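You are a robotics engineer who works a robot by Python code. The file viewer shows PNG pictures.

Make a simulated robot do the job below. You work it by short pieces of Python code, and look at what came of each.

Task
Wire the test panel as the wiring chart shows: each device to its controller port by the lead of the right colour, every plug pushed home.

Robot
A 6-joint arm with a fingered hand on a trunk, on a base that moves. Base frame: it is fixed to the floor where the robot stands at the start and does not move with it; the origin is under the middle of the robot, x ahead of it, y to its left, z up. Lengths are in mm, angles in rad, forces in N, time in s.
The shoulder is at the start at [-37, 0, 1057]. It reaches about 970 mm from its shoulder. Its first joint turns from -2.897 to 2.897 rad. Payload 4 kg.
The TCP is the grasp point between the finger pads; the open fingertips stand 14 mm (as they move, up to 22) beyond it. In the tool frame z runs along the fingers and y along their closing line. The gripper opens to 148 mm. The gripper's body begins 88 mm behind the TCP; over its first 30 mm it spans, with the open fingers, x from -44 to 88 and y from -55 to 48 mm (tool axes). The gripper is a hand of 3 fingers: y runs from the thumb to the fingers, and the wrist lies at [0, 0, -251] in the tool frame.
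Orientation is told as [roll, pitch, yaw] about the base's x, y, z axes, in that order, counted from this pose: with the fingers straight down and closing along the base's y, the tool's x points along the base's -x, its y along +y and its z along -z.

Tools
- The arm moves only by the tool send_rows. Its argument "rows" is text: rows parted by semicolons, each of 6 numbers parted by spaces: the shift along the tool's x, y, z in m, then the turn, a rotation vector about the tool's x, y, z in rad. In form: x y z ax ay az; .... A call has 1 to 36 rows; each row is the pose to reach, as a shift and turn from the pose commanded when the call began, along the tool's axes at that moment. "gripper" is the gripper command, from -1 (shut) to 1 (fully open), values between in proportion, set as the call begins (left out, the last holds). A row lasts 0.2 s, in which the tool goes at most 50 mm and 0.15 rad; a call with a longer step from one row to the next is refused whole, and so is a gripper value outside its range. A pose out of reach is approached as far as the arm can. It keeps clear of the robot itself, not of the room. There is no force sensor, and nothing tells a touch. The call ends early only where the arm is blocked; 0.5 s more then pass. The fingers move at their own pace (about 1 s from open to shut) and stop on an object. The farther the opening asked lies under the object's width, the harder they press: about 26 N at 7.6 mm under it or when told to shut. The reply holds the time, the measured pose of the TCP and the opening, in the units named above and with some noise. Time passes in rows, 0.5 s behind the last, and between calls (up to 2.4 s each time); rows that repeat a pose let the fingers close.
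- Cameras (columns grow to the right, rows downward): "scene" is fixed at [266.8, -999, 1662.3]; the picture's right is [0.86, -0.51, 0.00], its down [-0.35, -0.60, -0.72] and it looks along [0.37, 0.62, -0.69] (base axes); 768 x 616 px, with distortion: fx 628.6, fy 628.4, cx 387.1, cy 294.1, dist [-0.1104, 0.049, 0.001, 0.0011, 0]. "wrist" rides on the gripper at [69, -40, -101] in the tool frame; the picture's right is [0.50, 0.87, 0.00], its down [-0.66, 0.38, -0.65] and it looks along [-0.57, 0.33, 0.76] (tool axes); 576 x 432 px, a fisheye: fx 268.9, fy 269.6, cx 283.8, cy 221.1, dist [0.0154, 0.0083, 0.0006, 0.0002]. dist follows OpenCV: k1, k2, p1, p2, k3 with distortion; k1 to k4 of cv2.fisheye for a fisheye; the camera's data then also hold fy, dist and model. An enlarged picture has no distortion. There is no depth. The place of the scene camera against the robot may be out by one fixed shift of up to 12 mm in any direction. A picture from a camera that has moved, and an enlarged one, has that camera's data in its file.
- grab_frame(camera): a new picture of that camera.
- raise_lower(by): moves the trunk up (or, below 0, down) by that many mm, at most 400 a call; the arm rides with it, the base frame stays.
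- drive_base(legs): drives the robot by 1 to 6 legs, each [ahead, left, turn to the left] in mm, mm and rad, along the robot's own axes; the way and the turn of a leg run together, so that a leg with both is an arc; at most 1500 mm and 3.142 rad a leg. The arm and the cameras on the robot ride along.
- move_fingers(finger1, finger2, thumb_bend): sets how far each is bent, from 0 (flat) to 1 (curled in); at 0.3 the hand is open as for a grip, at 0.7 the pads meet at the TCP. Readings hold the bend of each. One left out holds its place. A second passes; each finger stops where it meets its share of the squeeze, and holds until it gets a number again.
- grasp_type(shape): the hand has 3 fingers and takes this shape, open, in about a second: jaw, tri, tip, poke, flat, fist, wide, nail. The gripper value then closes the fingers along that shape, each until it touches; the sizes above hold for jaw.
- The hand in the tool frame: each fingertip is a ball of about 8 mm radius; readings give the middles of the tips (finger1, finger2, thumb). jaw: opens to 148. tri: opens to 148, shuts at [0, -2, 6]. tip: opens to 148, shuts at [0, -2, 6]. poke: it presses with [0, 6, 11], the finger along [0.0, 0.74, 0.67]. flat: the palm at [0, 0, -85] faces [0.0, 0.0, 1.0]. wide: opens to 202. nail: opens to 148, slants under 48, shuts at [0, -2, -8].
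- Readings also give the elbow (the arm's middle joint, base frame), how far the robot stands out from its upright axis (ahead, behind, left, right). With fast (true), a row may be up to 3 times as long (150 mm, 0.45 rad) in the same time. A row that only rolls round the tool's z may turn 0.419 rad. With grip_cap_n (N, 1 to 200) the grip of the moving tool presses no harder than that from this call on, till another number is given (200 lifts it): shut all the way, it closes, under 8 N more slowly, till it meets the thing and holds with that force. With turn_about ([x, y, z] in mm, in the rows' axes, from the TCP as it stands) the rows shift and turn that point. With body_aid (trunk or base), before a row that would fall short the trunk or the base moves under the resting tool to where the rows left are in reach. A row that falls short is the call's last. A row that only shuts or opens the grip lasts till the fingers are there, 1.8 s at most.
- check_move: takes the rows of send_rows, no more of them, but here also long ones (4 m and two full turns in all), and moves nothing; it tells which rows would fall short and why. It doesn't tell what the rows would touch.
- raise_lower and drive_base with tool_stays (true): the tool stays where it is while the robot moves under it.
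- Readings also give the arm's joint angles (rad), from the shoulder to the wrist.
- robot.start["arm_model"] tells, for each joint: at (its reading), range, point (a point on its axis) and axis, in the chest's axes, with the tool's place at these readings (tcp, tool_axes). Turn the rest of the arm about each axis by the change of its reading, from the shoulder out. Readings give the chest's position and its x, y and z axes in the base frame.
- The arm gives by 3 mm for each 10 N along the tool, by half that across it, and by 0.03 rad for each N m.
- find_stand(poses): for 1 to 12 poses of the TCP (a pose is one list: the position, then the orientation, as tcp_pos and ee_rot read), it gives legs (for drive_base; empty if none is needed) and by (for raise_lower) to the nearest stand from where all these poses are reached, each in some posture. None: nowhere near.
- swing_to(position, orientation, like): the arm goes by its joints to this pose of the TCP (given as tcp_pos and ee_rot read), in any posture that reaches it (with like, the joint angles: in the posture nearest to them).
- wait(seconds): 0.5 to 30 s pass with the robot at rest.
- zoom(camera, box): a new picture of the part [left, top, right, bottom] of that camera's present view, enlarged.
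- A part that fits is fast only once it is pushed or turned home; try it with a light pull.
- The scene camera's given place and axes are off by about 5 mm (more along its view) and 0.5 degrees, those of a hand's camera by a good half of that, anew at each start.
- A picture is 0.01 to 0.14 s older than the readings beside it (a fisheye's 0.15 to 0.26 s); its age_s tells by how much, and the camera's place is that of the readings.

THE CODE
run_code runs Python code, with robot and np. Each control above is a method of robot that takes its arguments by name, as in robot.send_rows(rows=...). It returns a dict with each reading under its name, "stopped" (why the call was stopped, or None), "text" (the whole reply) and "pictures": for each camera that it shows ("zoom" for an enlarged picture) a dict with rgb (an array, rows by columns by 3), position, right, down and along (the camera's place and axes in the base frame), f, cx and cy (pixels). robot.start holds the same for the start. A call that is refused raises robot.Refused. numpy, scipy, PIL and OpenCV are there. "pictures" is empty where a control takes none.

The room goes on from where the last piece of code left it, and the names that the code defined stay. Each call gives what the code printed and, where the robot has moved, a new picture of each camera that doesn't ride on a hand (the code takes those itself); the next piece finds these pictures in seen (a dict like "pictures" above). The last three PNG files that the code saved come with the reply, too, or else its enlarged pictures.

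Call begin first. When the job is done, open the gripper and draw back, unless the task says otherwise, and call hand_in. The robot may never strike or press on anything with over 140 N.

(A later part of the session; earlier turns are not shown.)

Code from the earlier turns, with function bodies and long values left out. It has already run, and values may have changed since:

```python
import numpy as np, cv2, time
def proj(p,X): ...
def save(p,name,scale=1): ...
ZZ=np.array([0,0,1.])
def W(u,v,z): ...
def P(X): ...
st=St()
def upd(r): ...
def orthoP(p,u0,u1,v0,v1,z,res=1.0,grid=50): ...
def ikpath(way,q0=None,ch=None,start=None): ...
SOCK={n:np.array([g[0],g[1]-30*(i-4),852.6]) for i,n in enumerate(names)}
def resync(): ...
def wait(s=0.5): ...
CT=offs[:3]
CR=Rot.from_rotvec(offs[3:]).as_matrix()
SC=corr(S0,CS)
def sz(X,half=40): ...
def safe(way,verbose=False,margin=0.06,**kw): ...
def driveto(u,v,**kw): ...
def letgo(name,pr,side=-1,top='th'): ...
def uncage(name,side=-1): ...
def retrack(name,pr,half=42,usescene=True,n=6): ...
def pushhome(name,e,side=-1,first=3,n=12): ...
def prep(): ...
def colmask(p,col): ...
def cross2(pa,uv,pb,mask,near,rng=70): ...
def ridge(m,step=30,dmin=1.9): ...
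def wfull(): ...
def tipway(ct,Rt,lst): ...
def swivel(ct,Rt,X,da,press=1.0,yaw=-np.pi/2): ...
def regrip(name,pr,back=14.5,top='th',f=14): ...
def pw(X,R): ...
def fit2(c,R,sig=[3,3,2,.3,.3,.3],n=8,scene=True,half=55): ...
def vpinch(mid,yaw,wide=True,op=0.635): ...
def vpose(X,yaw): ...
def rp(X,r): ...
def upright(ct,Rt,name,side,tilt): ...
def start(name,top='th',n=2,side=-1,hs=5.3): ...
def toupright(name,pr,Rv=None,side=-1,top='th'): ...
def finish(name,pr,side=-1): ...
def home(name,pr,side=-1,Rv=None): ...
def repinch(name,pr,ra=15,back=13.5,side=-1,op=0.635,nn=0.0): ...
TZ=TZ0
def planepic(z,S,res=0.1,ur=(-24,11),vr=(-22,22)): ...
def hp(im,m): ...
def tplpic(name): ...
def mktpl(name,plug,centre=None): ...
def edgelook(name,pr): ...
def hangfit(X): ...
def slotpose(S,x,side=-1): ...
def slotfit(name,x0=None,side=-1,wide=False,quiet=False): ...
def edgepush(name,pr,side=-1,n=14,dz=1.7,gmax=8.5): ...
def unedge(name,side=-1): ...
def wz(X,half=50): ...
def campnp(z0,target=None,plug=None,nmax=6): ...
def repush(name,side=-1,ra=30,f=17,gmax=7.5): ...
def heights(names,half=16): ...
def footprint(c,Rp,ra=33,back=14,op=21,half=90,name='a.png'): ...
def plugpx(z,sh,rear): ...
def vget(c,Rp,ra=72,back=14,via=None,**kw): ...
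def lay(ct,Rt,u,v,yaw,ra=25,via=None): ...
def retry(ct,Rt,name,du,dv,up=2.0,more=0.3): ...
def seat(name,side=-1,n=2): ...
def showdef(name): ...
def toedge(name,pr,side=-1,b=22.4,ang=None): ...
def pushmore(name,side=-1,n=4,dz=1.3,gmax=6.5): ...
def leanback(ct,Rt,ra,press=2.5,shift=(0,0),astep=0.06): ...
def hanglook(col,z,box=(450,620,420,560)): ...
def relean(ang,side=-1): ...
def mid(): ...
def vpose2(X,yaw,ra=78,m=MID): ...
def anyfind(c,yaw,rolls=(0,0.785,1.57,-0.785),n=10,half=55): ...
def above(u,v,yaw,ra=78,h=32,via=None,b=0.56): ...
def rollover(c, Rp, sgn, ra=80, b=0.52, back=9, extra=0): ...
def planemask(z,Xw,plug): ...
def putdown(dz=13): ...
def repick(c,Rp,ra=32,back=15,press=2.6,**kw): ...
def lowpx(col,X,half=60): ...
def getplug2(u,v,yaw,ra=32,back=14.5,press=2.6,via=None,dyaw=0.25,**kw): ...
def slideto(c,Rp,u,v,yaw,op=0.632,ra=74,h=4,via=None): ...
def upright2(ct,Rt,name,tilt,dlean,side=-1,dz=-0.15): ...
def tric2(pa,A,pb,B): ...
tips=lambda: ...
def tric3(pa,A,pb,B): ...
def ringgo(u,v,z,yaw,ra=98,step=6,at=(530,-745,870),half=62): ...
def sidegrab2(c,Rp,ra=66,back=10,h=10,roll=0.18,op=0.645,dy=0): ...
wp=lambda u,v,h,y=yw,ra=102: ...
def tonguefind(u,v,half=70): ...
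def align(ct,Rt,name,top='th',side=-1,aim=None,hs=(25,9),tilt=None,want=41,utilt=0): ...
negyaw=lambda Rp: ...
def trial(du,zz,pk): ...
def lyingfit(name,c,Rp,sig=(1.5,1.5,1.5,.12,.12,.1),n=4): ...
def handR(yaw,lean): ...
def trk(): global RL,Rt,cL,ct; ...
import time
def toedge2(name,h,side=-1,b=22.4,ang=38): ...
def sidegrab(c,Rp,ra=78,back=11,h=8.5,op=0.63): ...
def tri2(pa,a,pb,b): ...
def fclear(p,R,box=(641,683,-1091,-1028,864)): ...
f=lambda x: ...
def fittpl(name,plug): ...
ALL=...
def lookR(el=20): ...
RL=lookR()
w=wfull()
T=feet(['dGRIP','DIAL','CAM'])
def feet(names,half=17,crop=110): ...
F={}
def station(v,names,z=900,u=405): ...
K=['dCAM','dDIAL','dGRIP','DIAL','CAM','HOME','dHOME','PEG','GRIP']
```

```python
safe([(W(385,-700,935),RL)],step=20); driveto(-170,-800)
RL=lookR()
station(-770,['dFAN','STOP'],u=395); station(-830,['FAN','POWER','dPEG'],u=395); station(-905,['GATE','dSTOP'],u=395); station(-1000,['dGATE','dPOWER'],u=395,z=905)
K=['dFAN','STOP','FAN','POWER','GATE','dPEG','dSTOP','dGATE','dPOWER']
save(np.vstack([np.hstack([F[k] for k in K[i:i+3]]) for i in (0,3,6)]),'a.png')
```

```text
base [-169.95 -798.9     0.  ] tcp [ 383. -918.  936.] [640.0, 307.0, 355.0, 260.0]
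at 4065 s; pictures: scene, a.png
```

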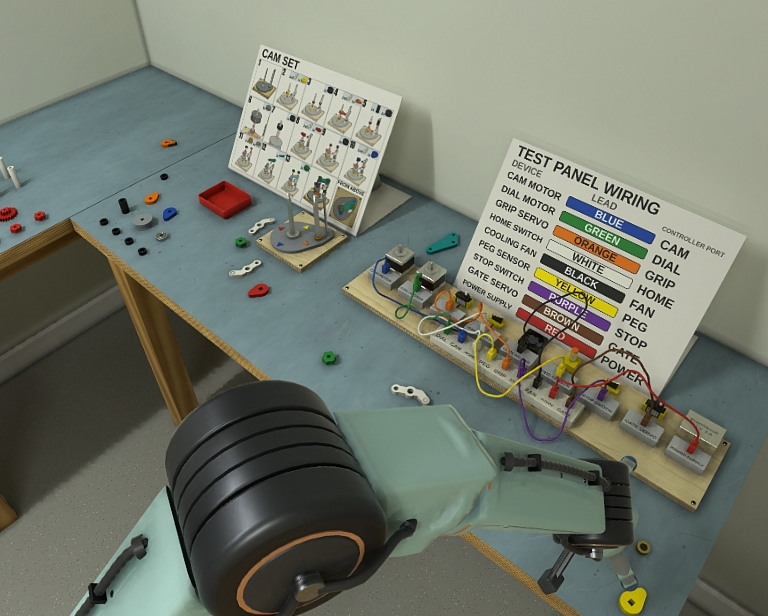

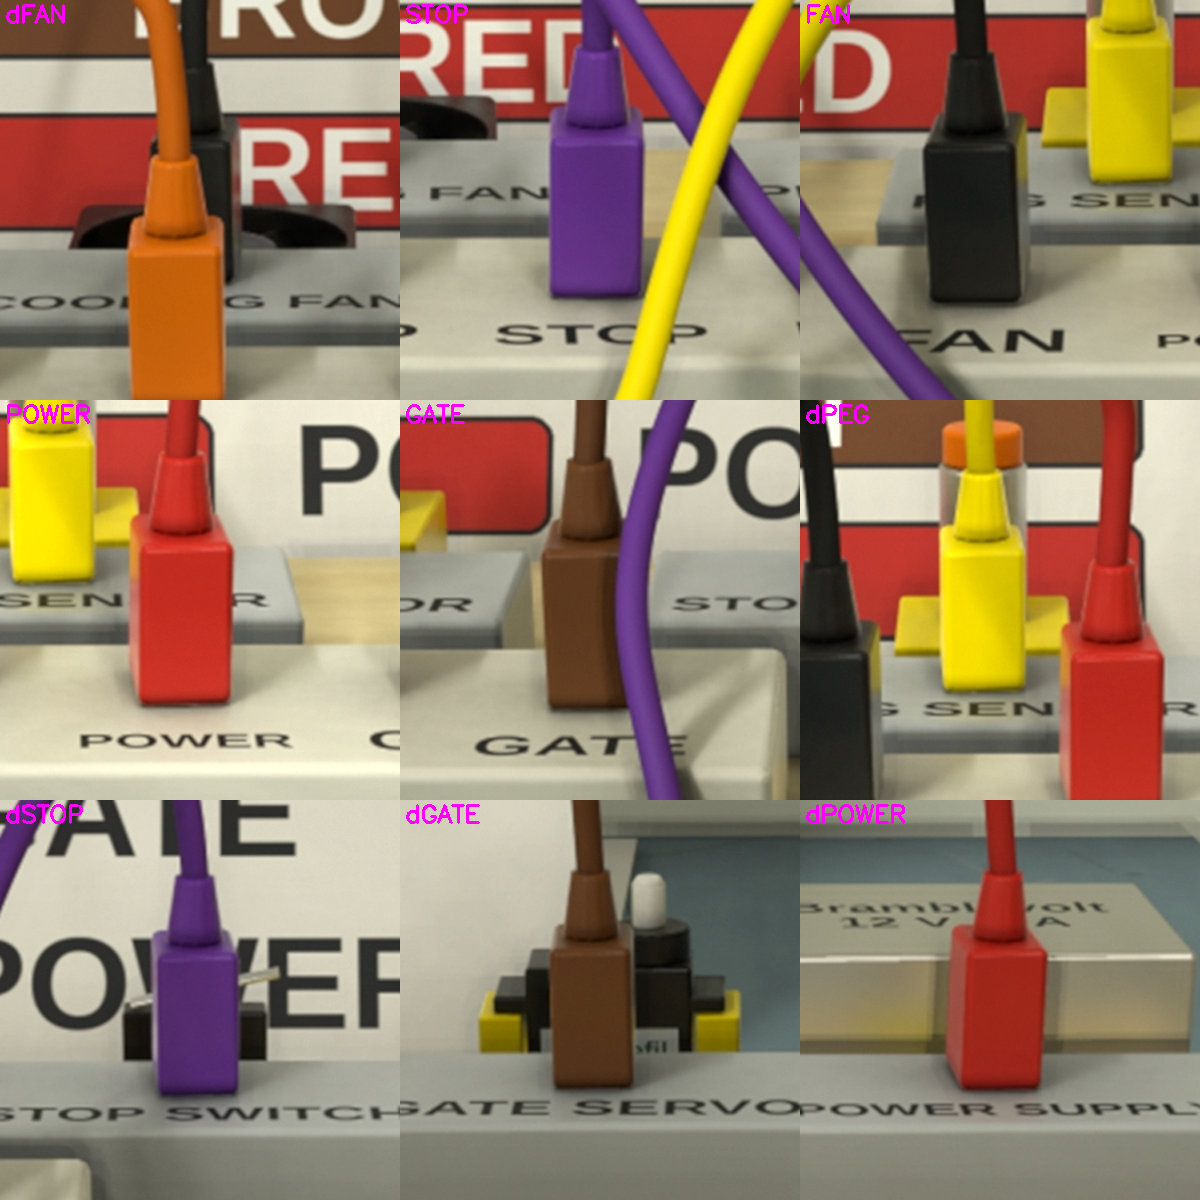

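```python
safe([(W(370,-950,990),RL)],step=25,free=True)
p,R=vpose2(W(260,-830,TZ+8),-2.1,85)
safe([(p+ZZ*250,R)],free=True,astep=0.08)
driveto(-170,-420); wait(1.0)
a=robot.start['pictures']['scene']['rgb']; b=robot.grab_frame(camera='scene')['pictures']['scene']['rgb']
save(np.vstack([a[30:],b[30:]]),'a.png',1.3)
d=np.abs(cv2.GaussianBlur(a.astype(float),(0,0),1)-cv2.GaussianBlur(b.astype(float),(0,0),1)).max(2)
save(np.dstack([np.clip(d*4,0,255).astype(np.uint8)]*3),'b.png',1.4)
```

```text
base [-170.91 -419.4    -0.  ] tcp [ 257. -457. 1086.] [517.0, 307.0, 357.0, 260.0]
at 4073 s; pictures: scene, a.png, b.png
```

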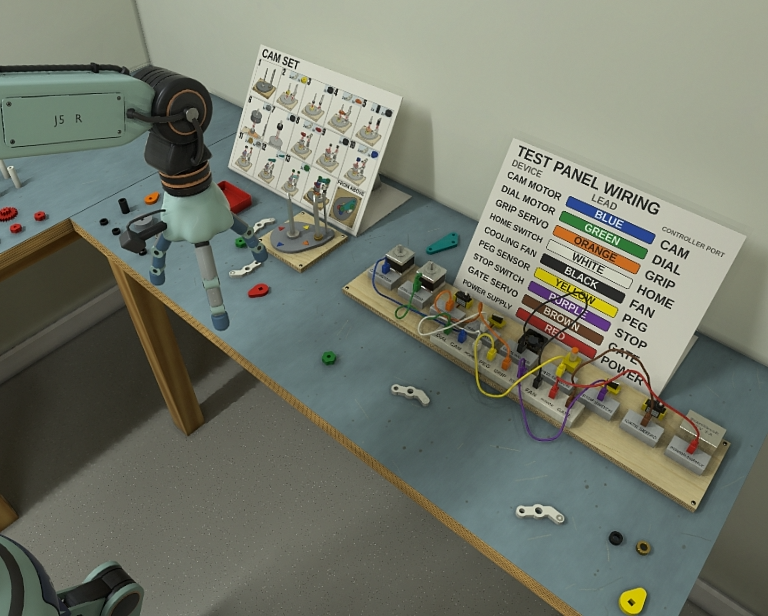

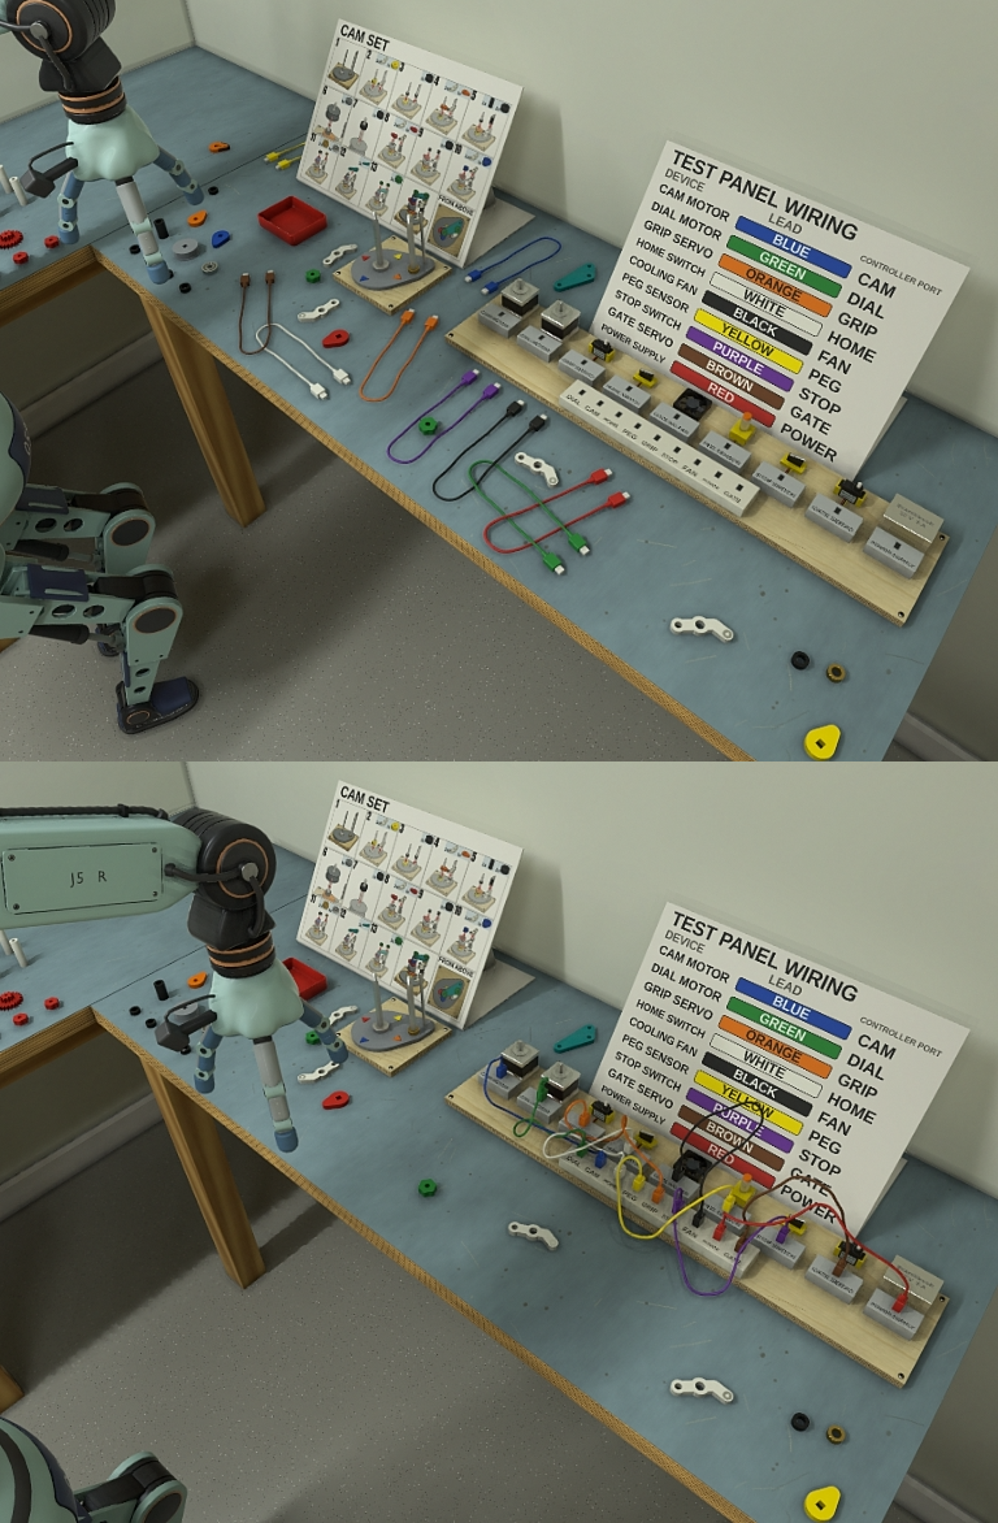

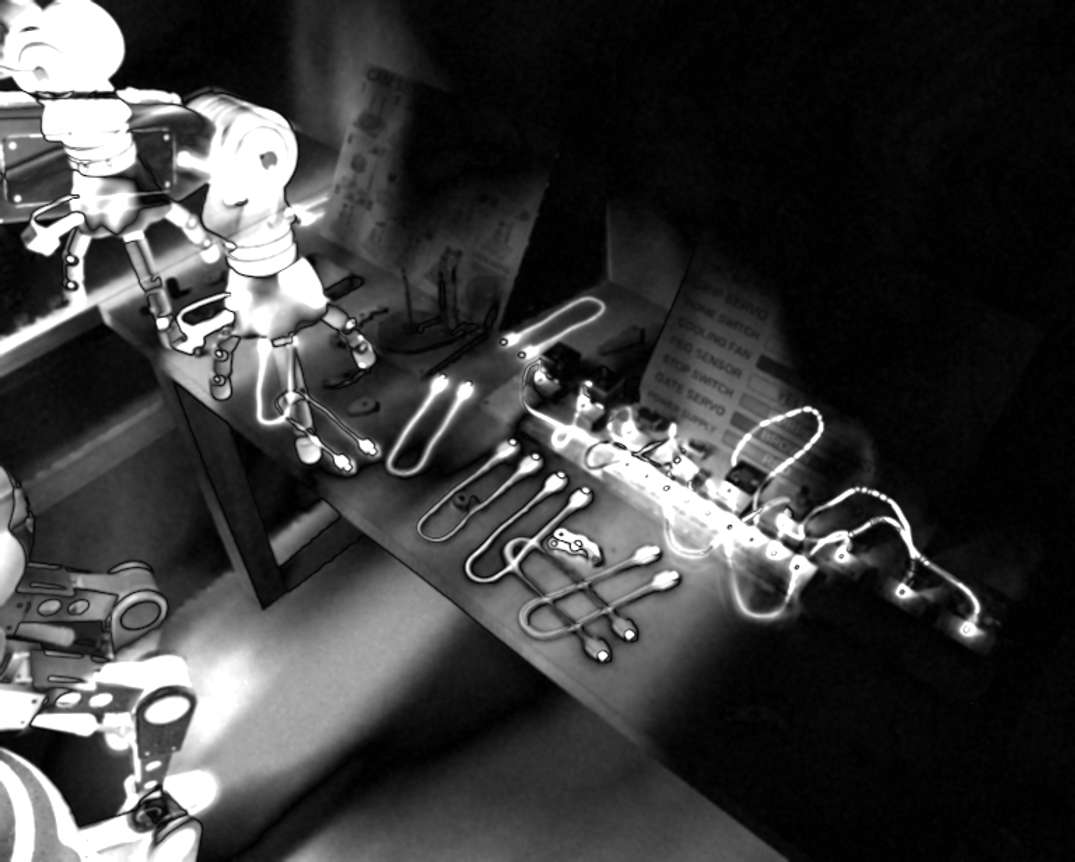

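```python
A0=dict(SC); A0['rgb']=a; B0=dict(SC); B0['rgb']=b
o1=orthoP(A0,400,510,-710,-600,TZ+6,0.2,20); o2=orthoP(B0,400,510,-710,-600,TZ+6,0.2,20)
def ang(o):
    g=o.astype(int); m=((g.min(2)>135)&(np.ptp(g,axis=2)<45)).astype(np.uint8); n,l,s,c=cv2.connectedComponentsWithStats(m); k=1+np.argmax(s[1:,4]); y,x=np.nonzero(l==k)
    e,v=np.linalg.eigh(np.cov(x,y)); return np.degrees(np.arctan(v[1,1]/v[0,1])).round(1),(510-y.mean()*0.2).round(1),(-600-x.mean()*0.2).round(1),s[k,4]
print(ang(o1),ang(o2)); save(np.hstack([o1,o2]),'a.png')
driveto(-170,-800); wait(1.0)
b2=robot.grab_frame(camera='scene')['pictures']['scene']['rgb']
save(np.vstack([a[100:330,0:470],b2[100:330,0:470]]),'b.png',2.6)
```

```text
(np.float64(-0.6), np.float64(454.1), np.float64(-657.3), np.int32(22297)) (np.float64(-20.4), np.float64(445.1), np.float64(-653.1), np.int32(13960))
base [-169.47 -799.69    0.  ] tcp [ 257. -841. 1087.] [517.0, 307.0, 357.0, 260.0]
at 4079 s; pictures: scene, a.png, b.png
```

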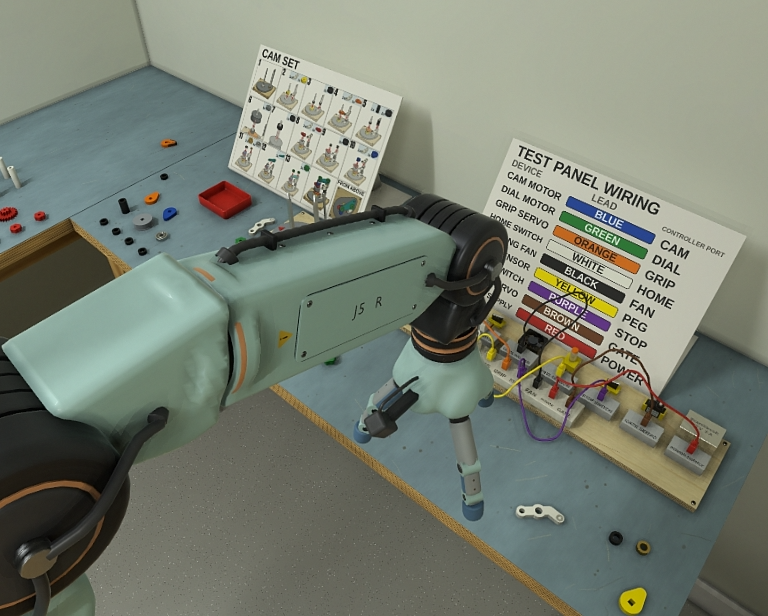

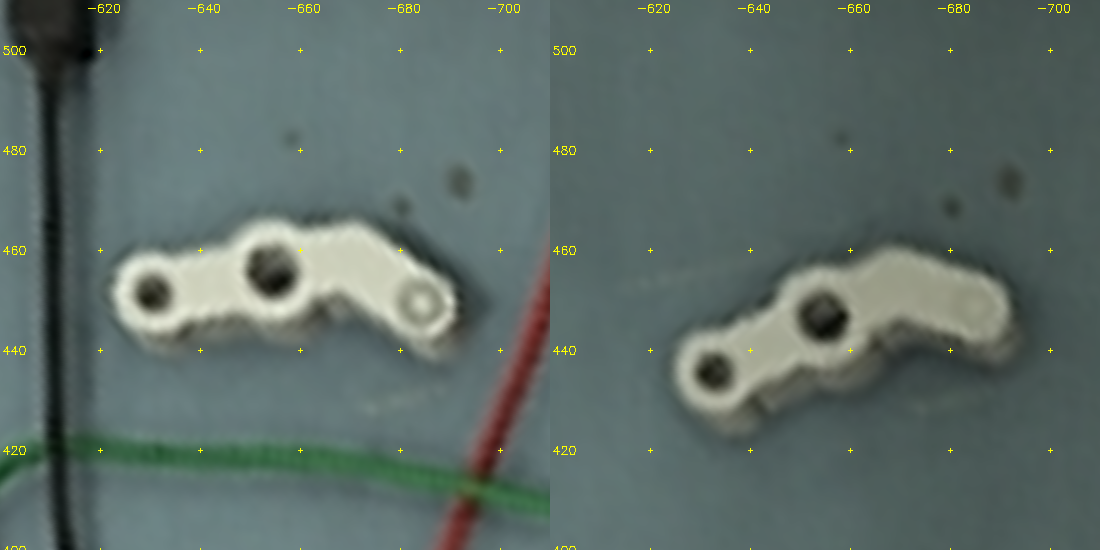

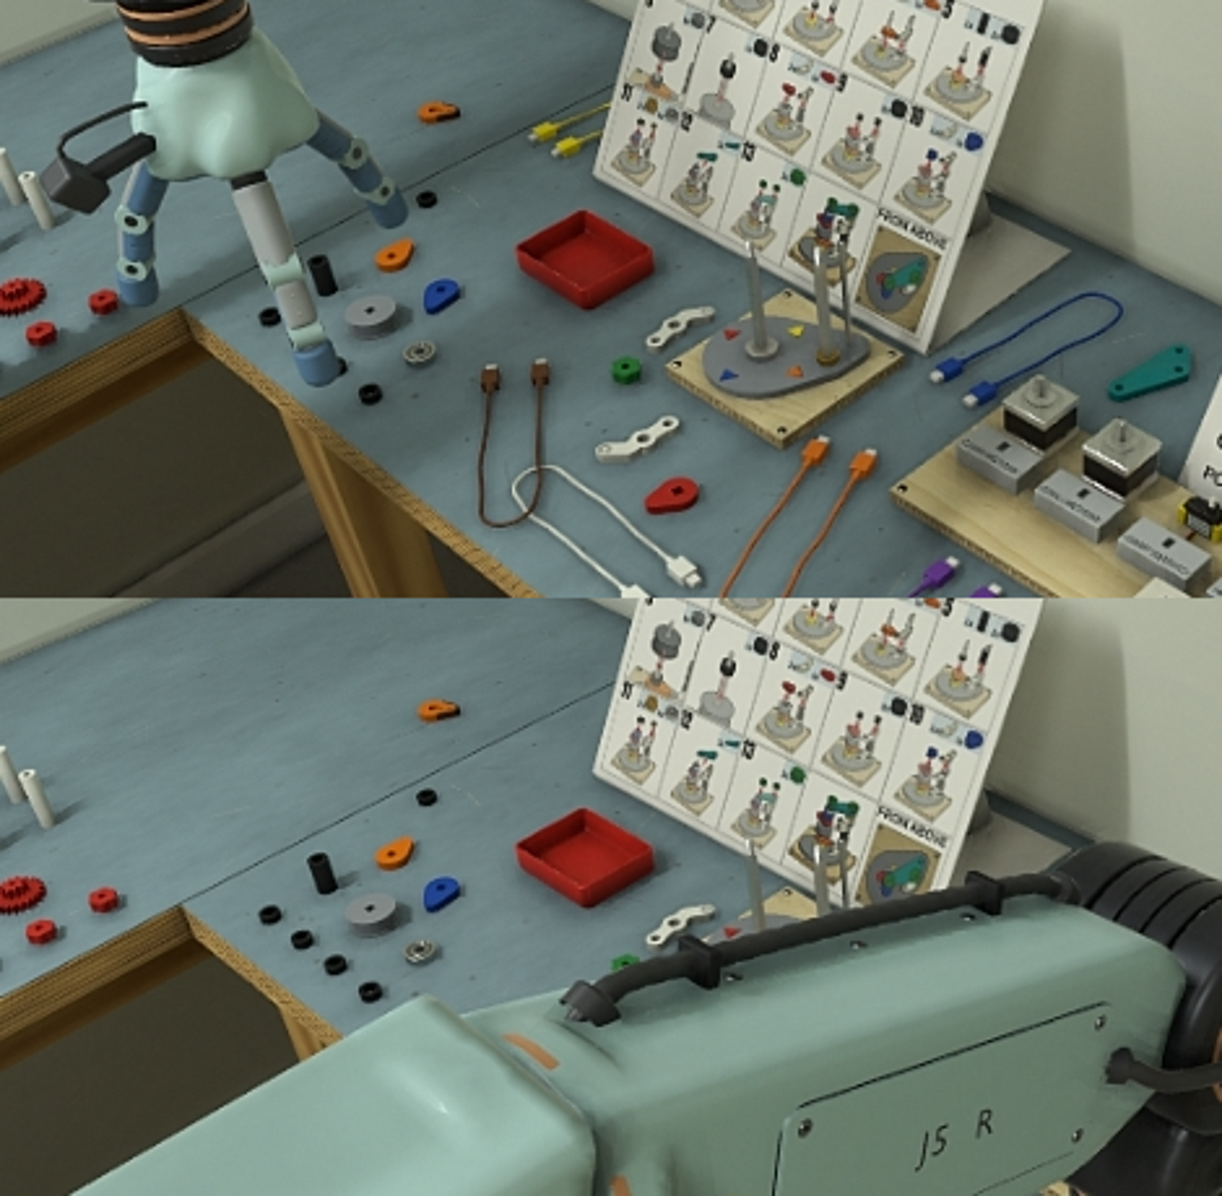

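```python
r=robot.send_rows(rows='0 0 0 0 0 0; 0 0 0 0 0 0',gripper=1); upd(r); resync()
driveto(-170,-520); wait(8)
print(st.r['text'][:400])
heights(ALL); z=sz(W(590,-760,TZ+40),170); save(z['rgb'],'a.png',1.4)
```

```text
base [-168.14 -519.16   -0.  ] tcp [ 258. -562. 1087.] [517.0, 307.0, 355.0, 260.0]
t: 4091.6
tcp_pos: [420.8, -452.8, 1087.4]
ee_rot: [-0.089, -0.005, -0.219]
width: 147.2
shape: tip
bend: [0.3, 0.3, 0.3]
fingertips: [[71.2, 41.2, 6.8], [-71.2, 40.9, 5.9], [0.1, -81.9, 6.0]]
joint angles: [0.044, 0.086, 0.0, 1.628, -0.077, 1.29, -1.063]
elbow: [96.0, -518.5, 1406.5]
trunk travel left (down, up): [-208.0, 108.0]
robot x, y, heading: [2.5, -545.6, 0.314]
stands out: [517.0, 307.0,
DIAL [ 0.06 -0.1  -0.82] {'n': 79, 'good': 0.8}
CAM [ 0.1  -0.17 -0.36] {'n': 77, 'good': 0.97}
HOME [ 0.04 -0.11  0.37] {'n': 81, 'good': 1.0}
PEG [ 0.12 -0.25 -0.56] {'n': 73, 'good': 0.97}
GRIP [ 0.05 -0.13 -0.67] {'n': 74, 'good': 1.0}
STOP [ 0.08 -0.21 -0.3 ] {'n': 76, 'good': 0.87}
FAN [ 0.07 -0.21 -0.35] {'n': 75, 'good': 0.8}
POWER [ 0.05 -0.19 -0.38] {'n': 76, 'good': 0.99}
GATE [ 0.05 -0.2  -0.64] {'n': 76, 'good': 0.87}
dCAM [ 0.09 -0.11  0.24] {'n': 83, 'good': 1.0}
dDIAL [ 0.17 -0.22  0.38] {'n': 83, 'good': 0.95}
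dGRIP [ 0.06 -0.11  0.19] {'n': 81, 'good': 0.93}
dHOME [-0.05  0.08  0.12] {'n': 79, 'good': 0.86}
dFAN [ 0.07 -0.18  0.27] {'n': 78, 'good': 0.92}
dPEG [ 0.06 -0.22 -0.78] {'n': 76, 'good': 1.0}
dSTOP [ 0.03 -0.16  0.13] {'n': 78, 'good': 0.95}
dGATE [-0.    0.14 -0.  ] {'n': 78, 'good': 0.92}
dPOWER [-0.01 -0.23 -0.57] {'n': 76, 'good': 0.88}
at 4092 s; pictures: scene, a.png
```

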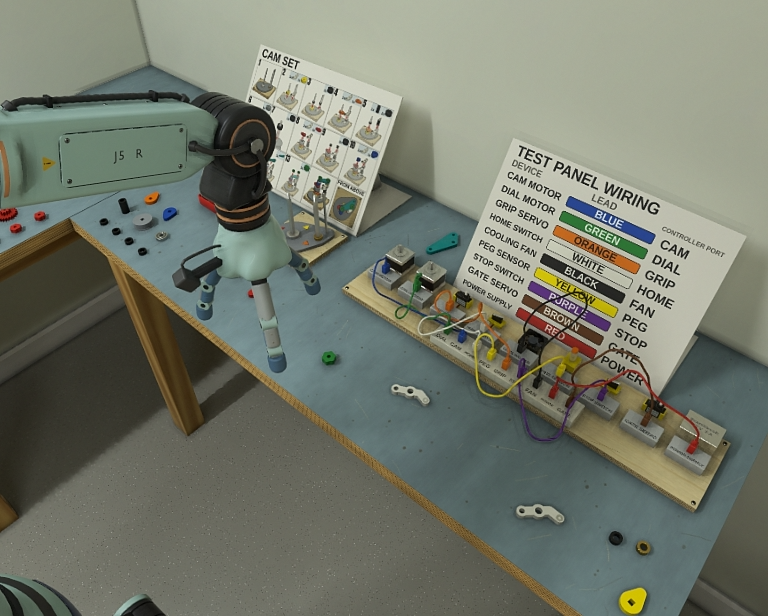

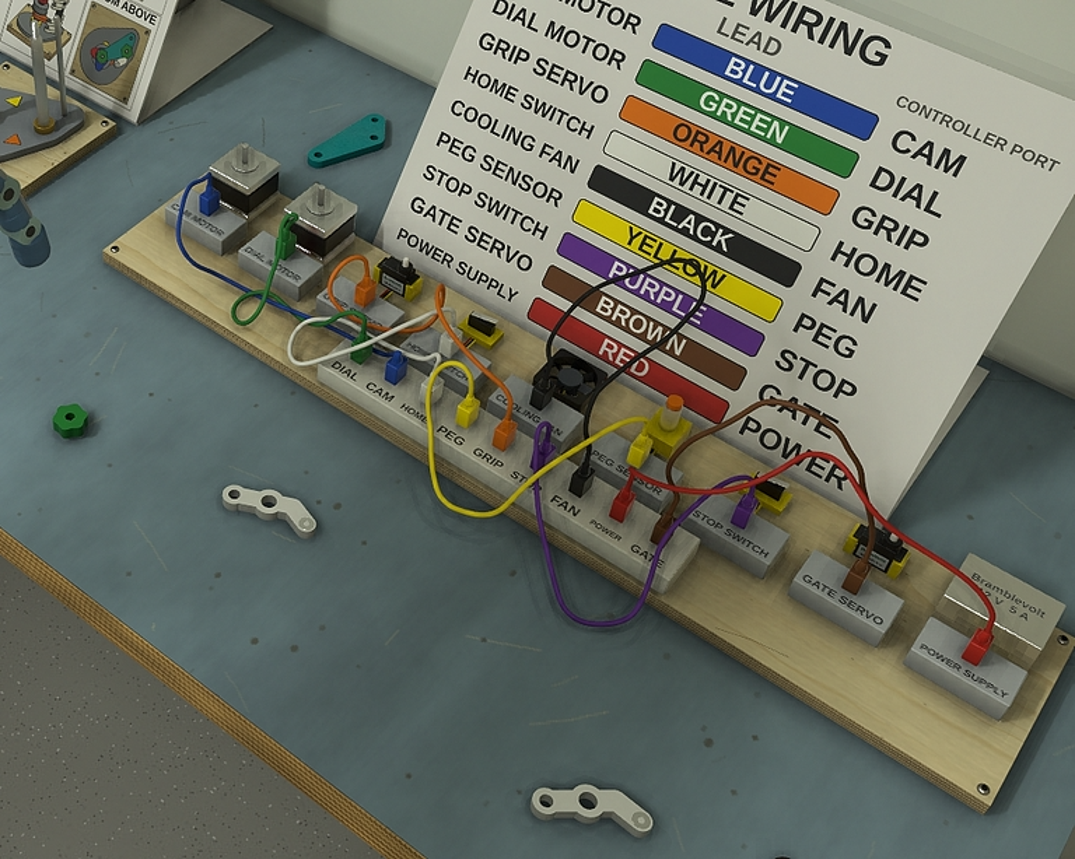

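Request:
hand_in()

```text
Handed in.
```

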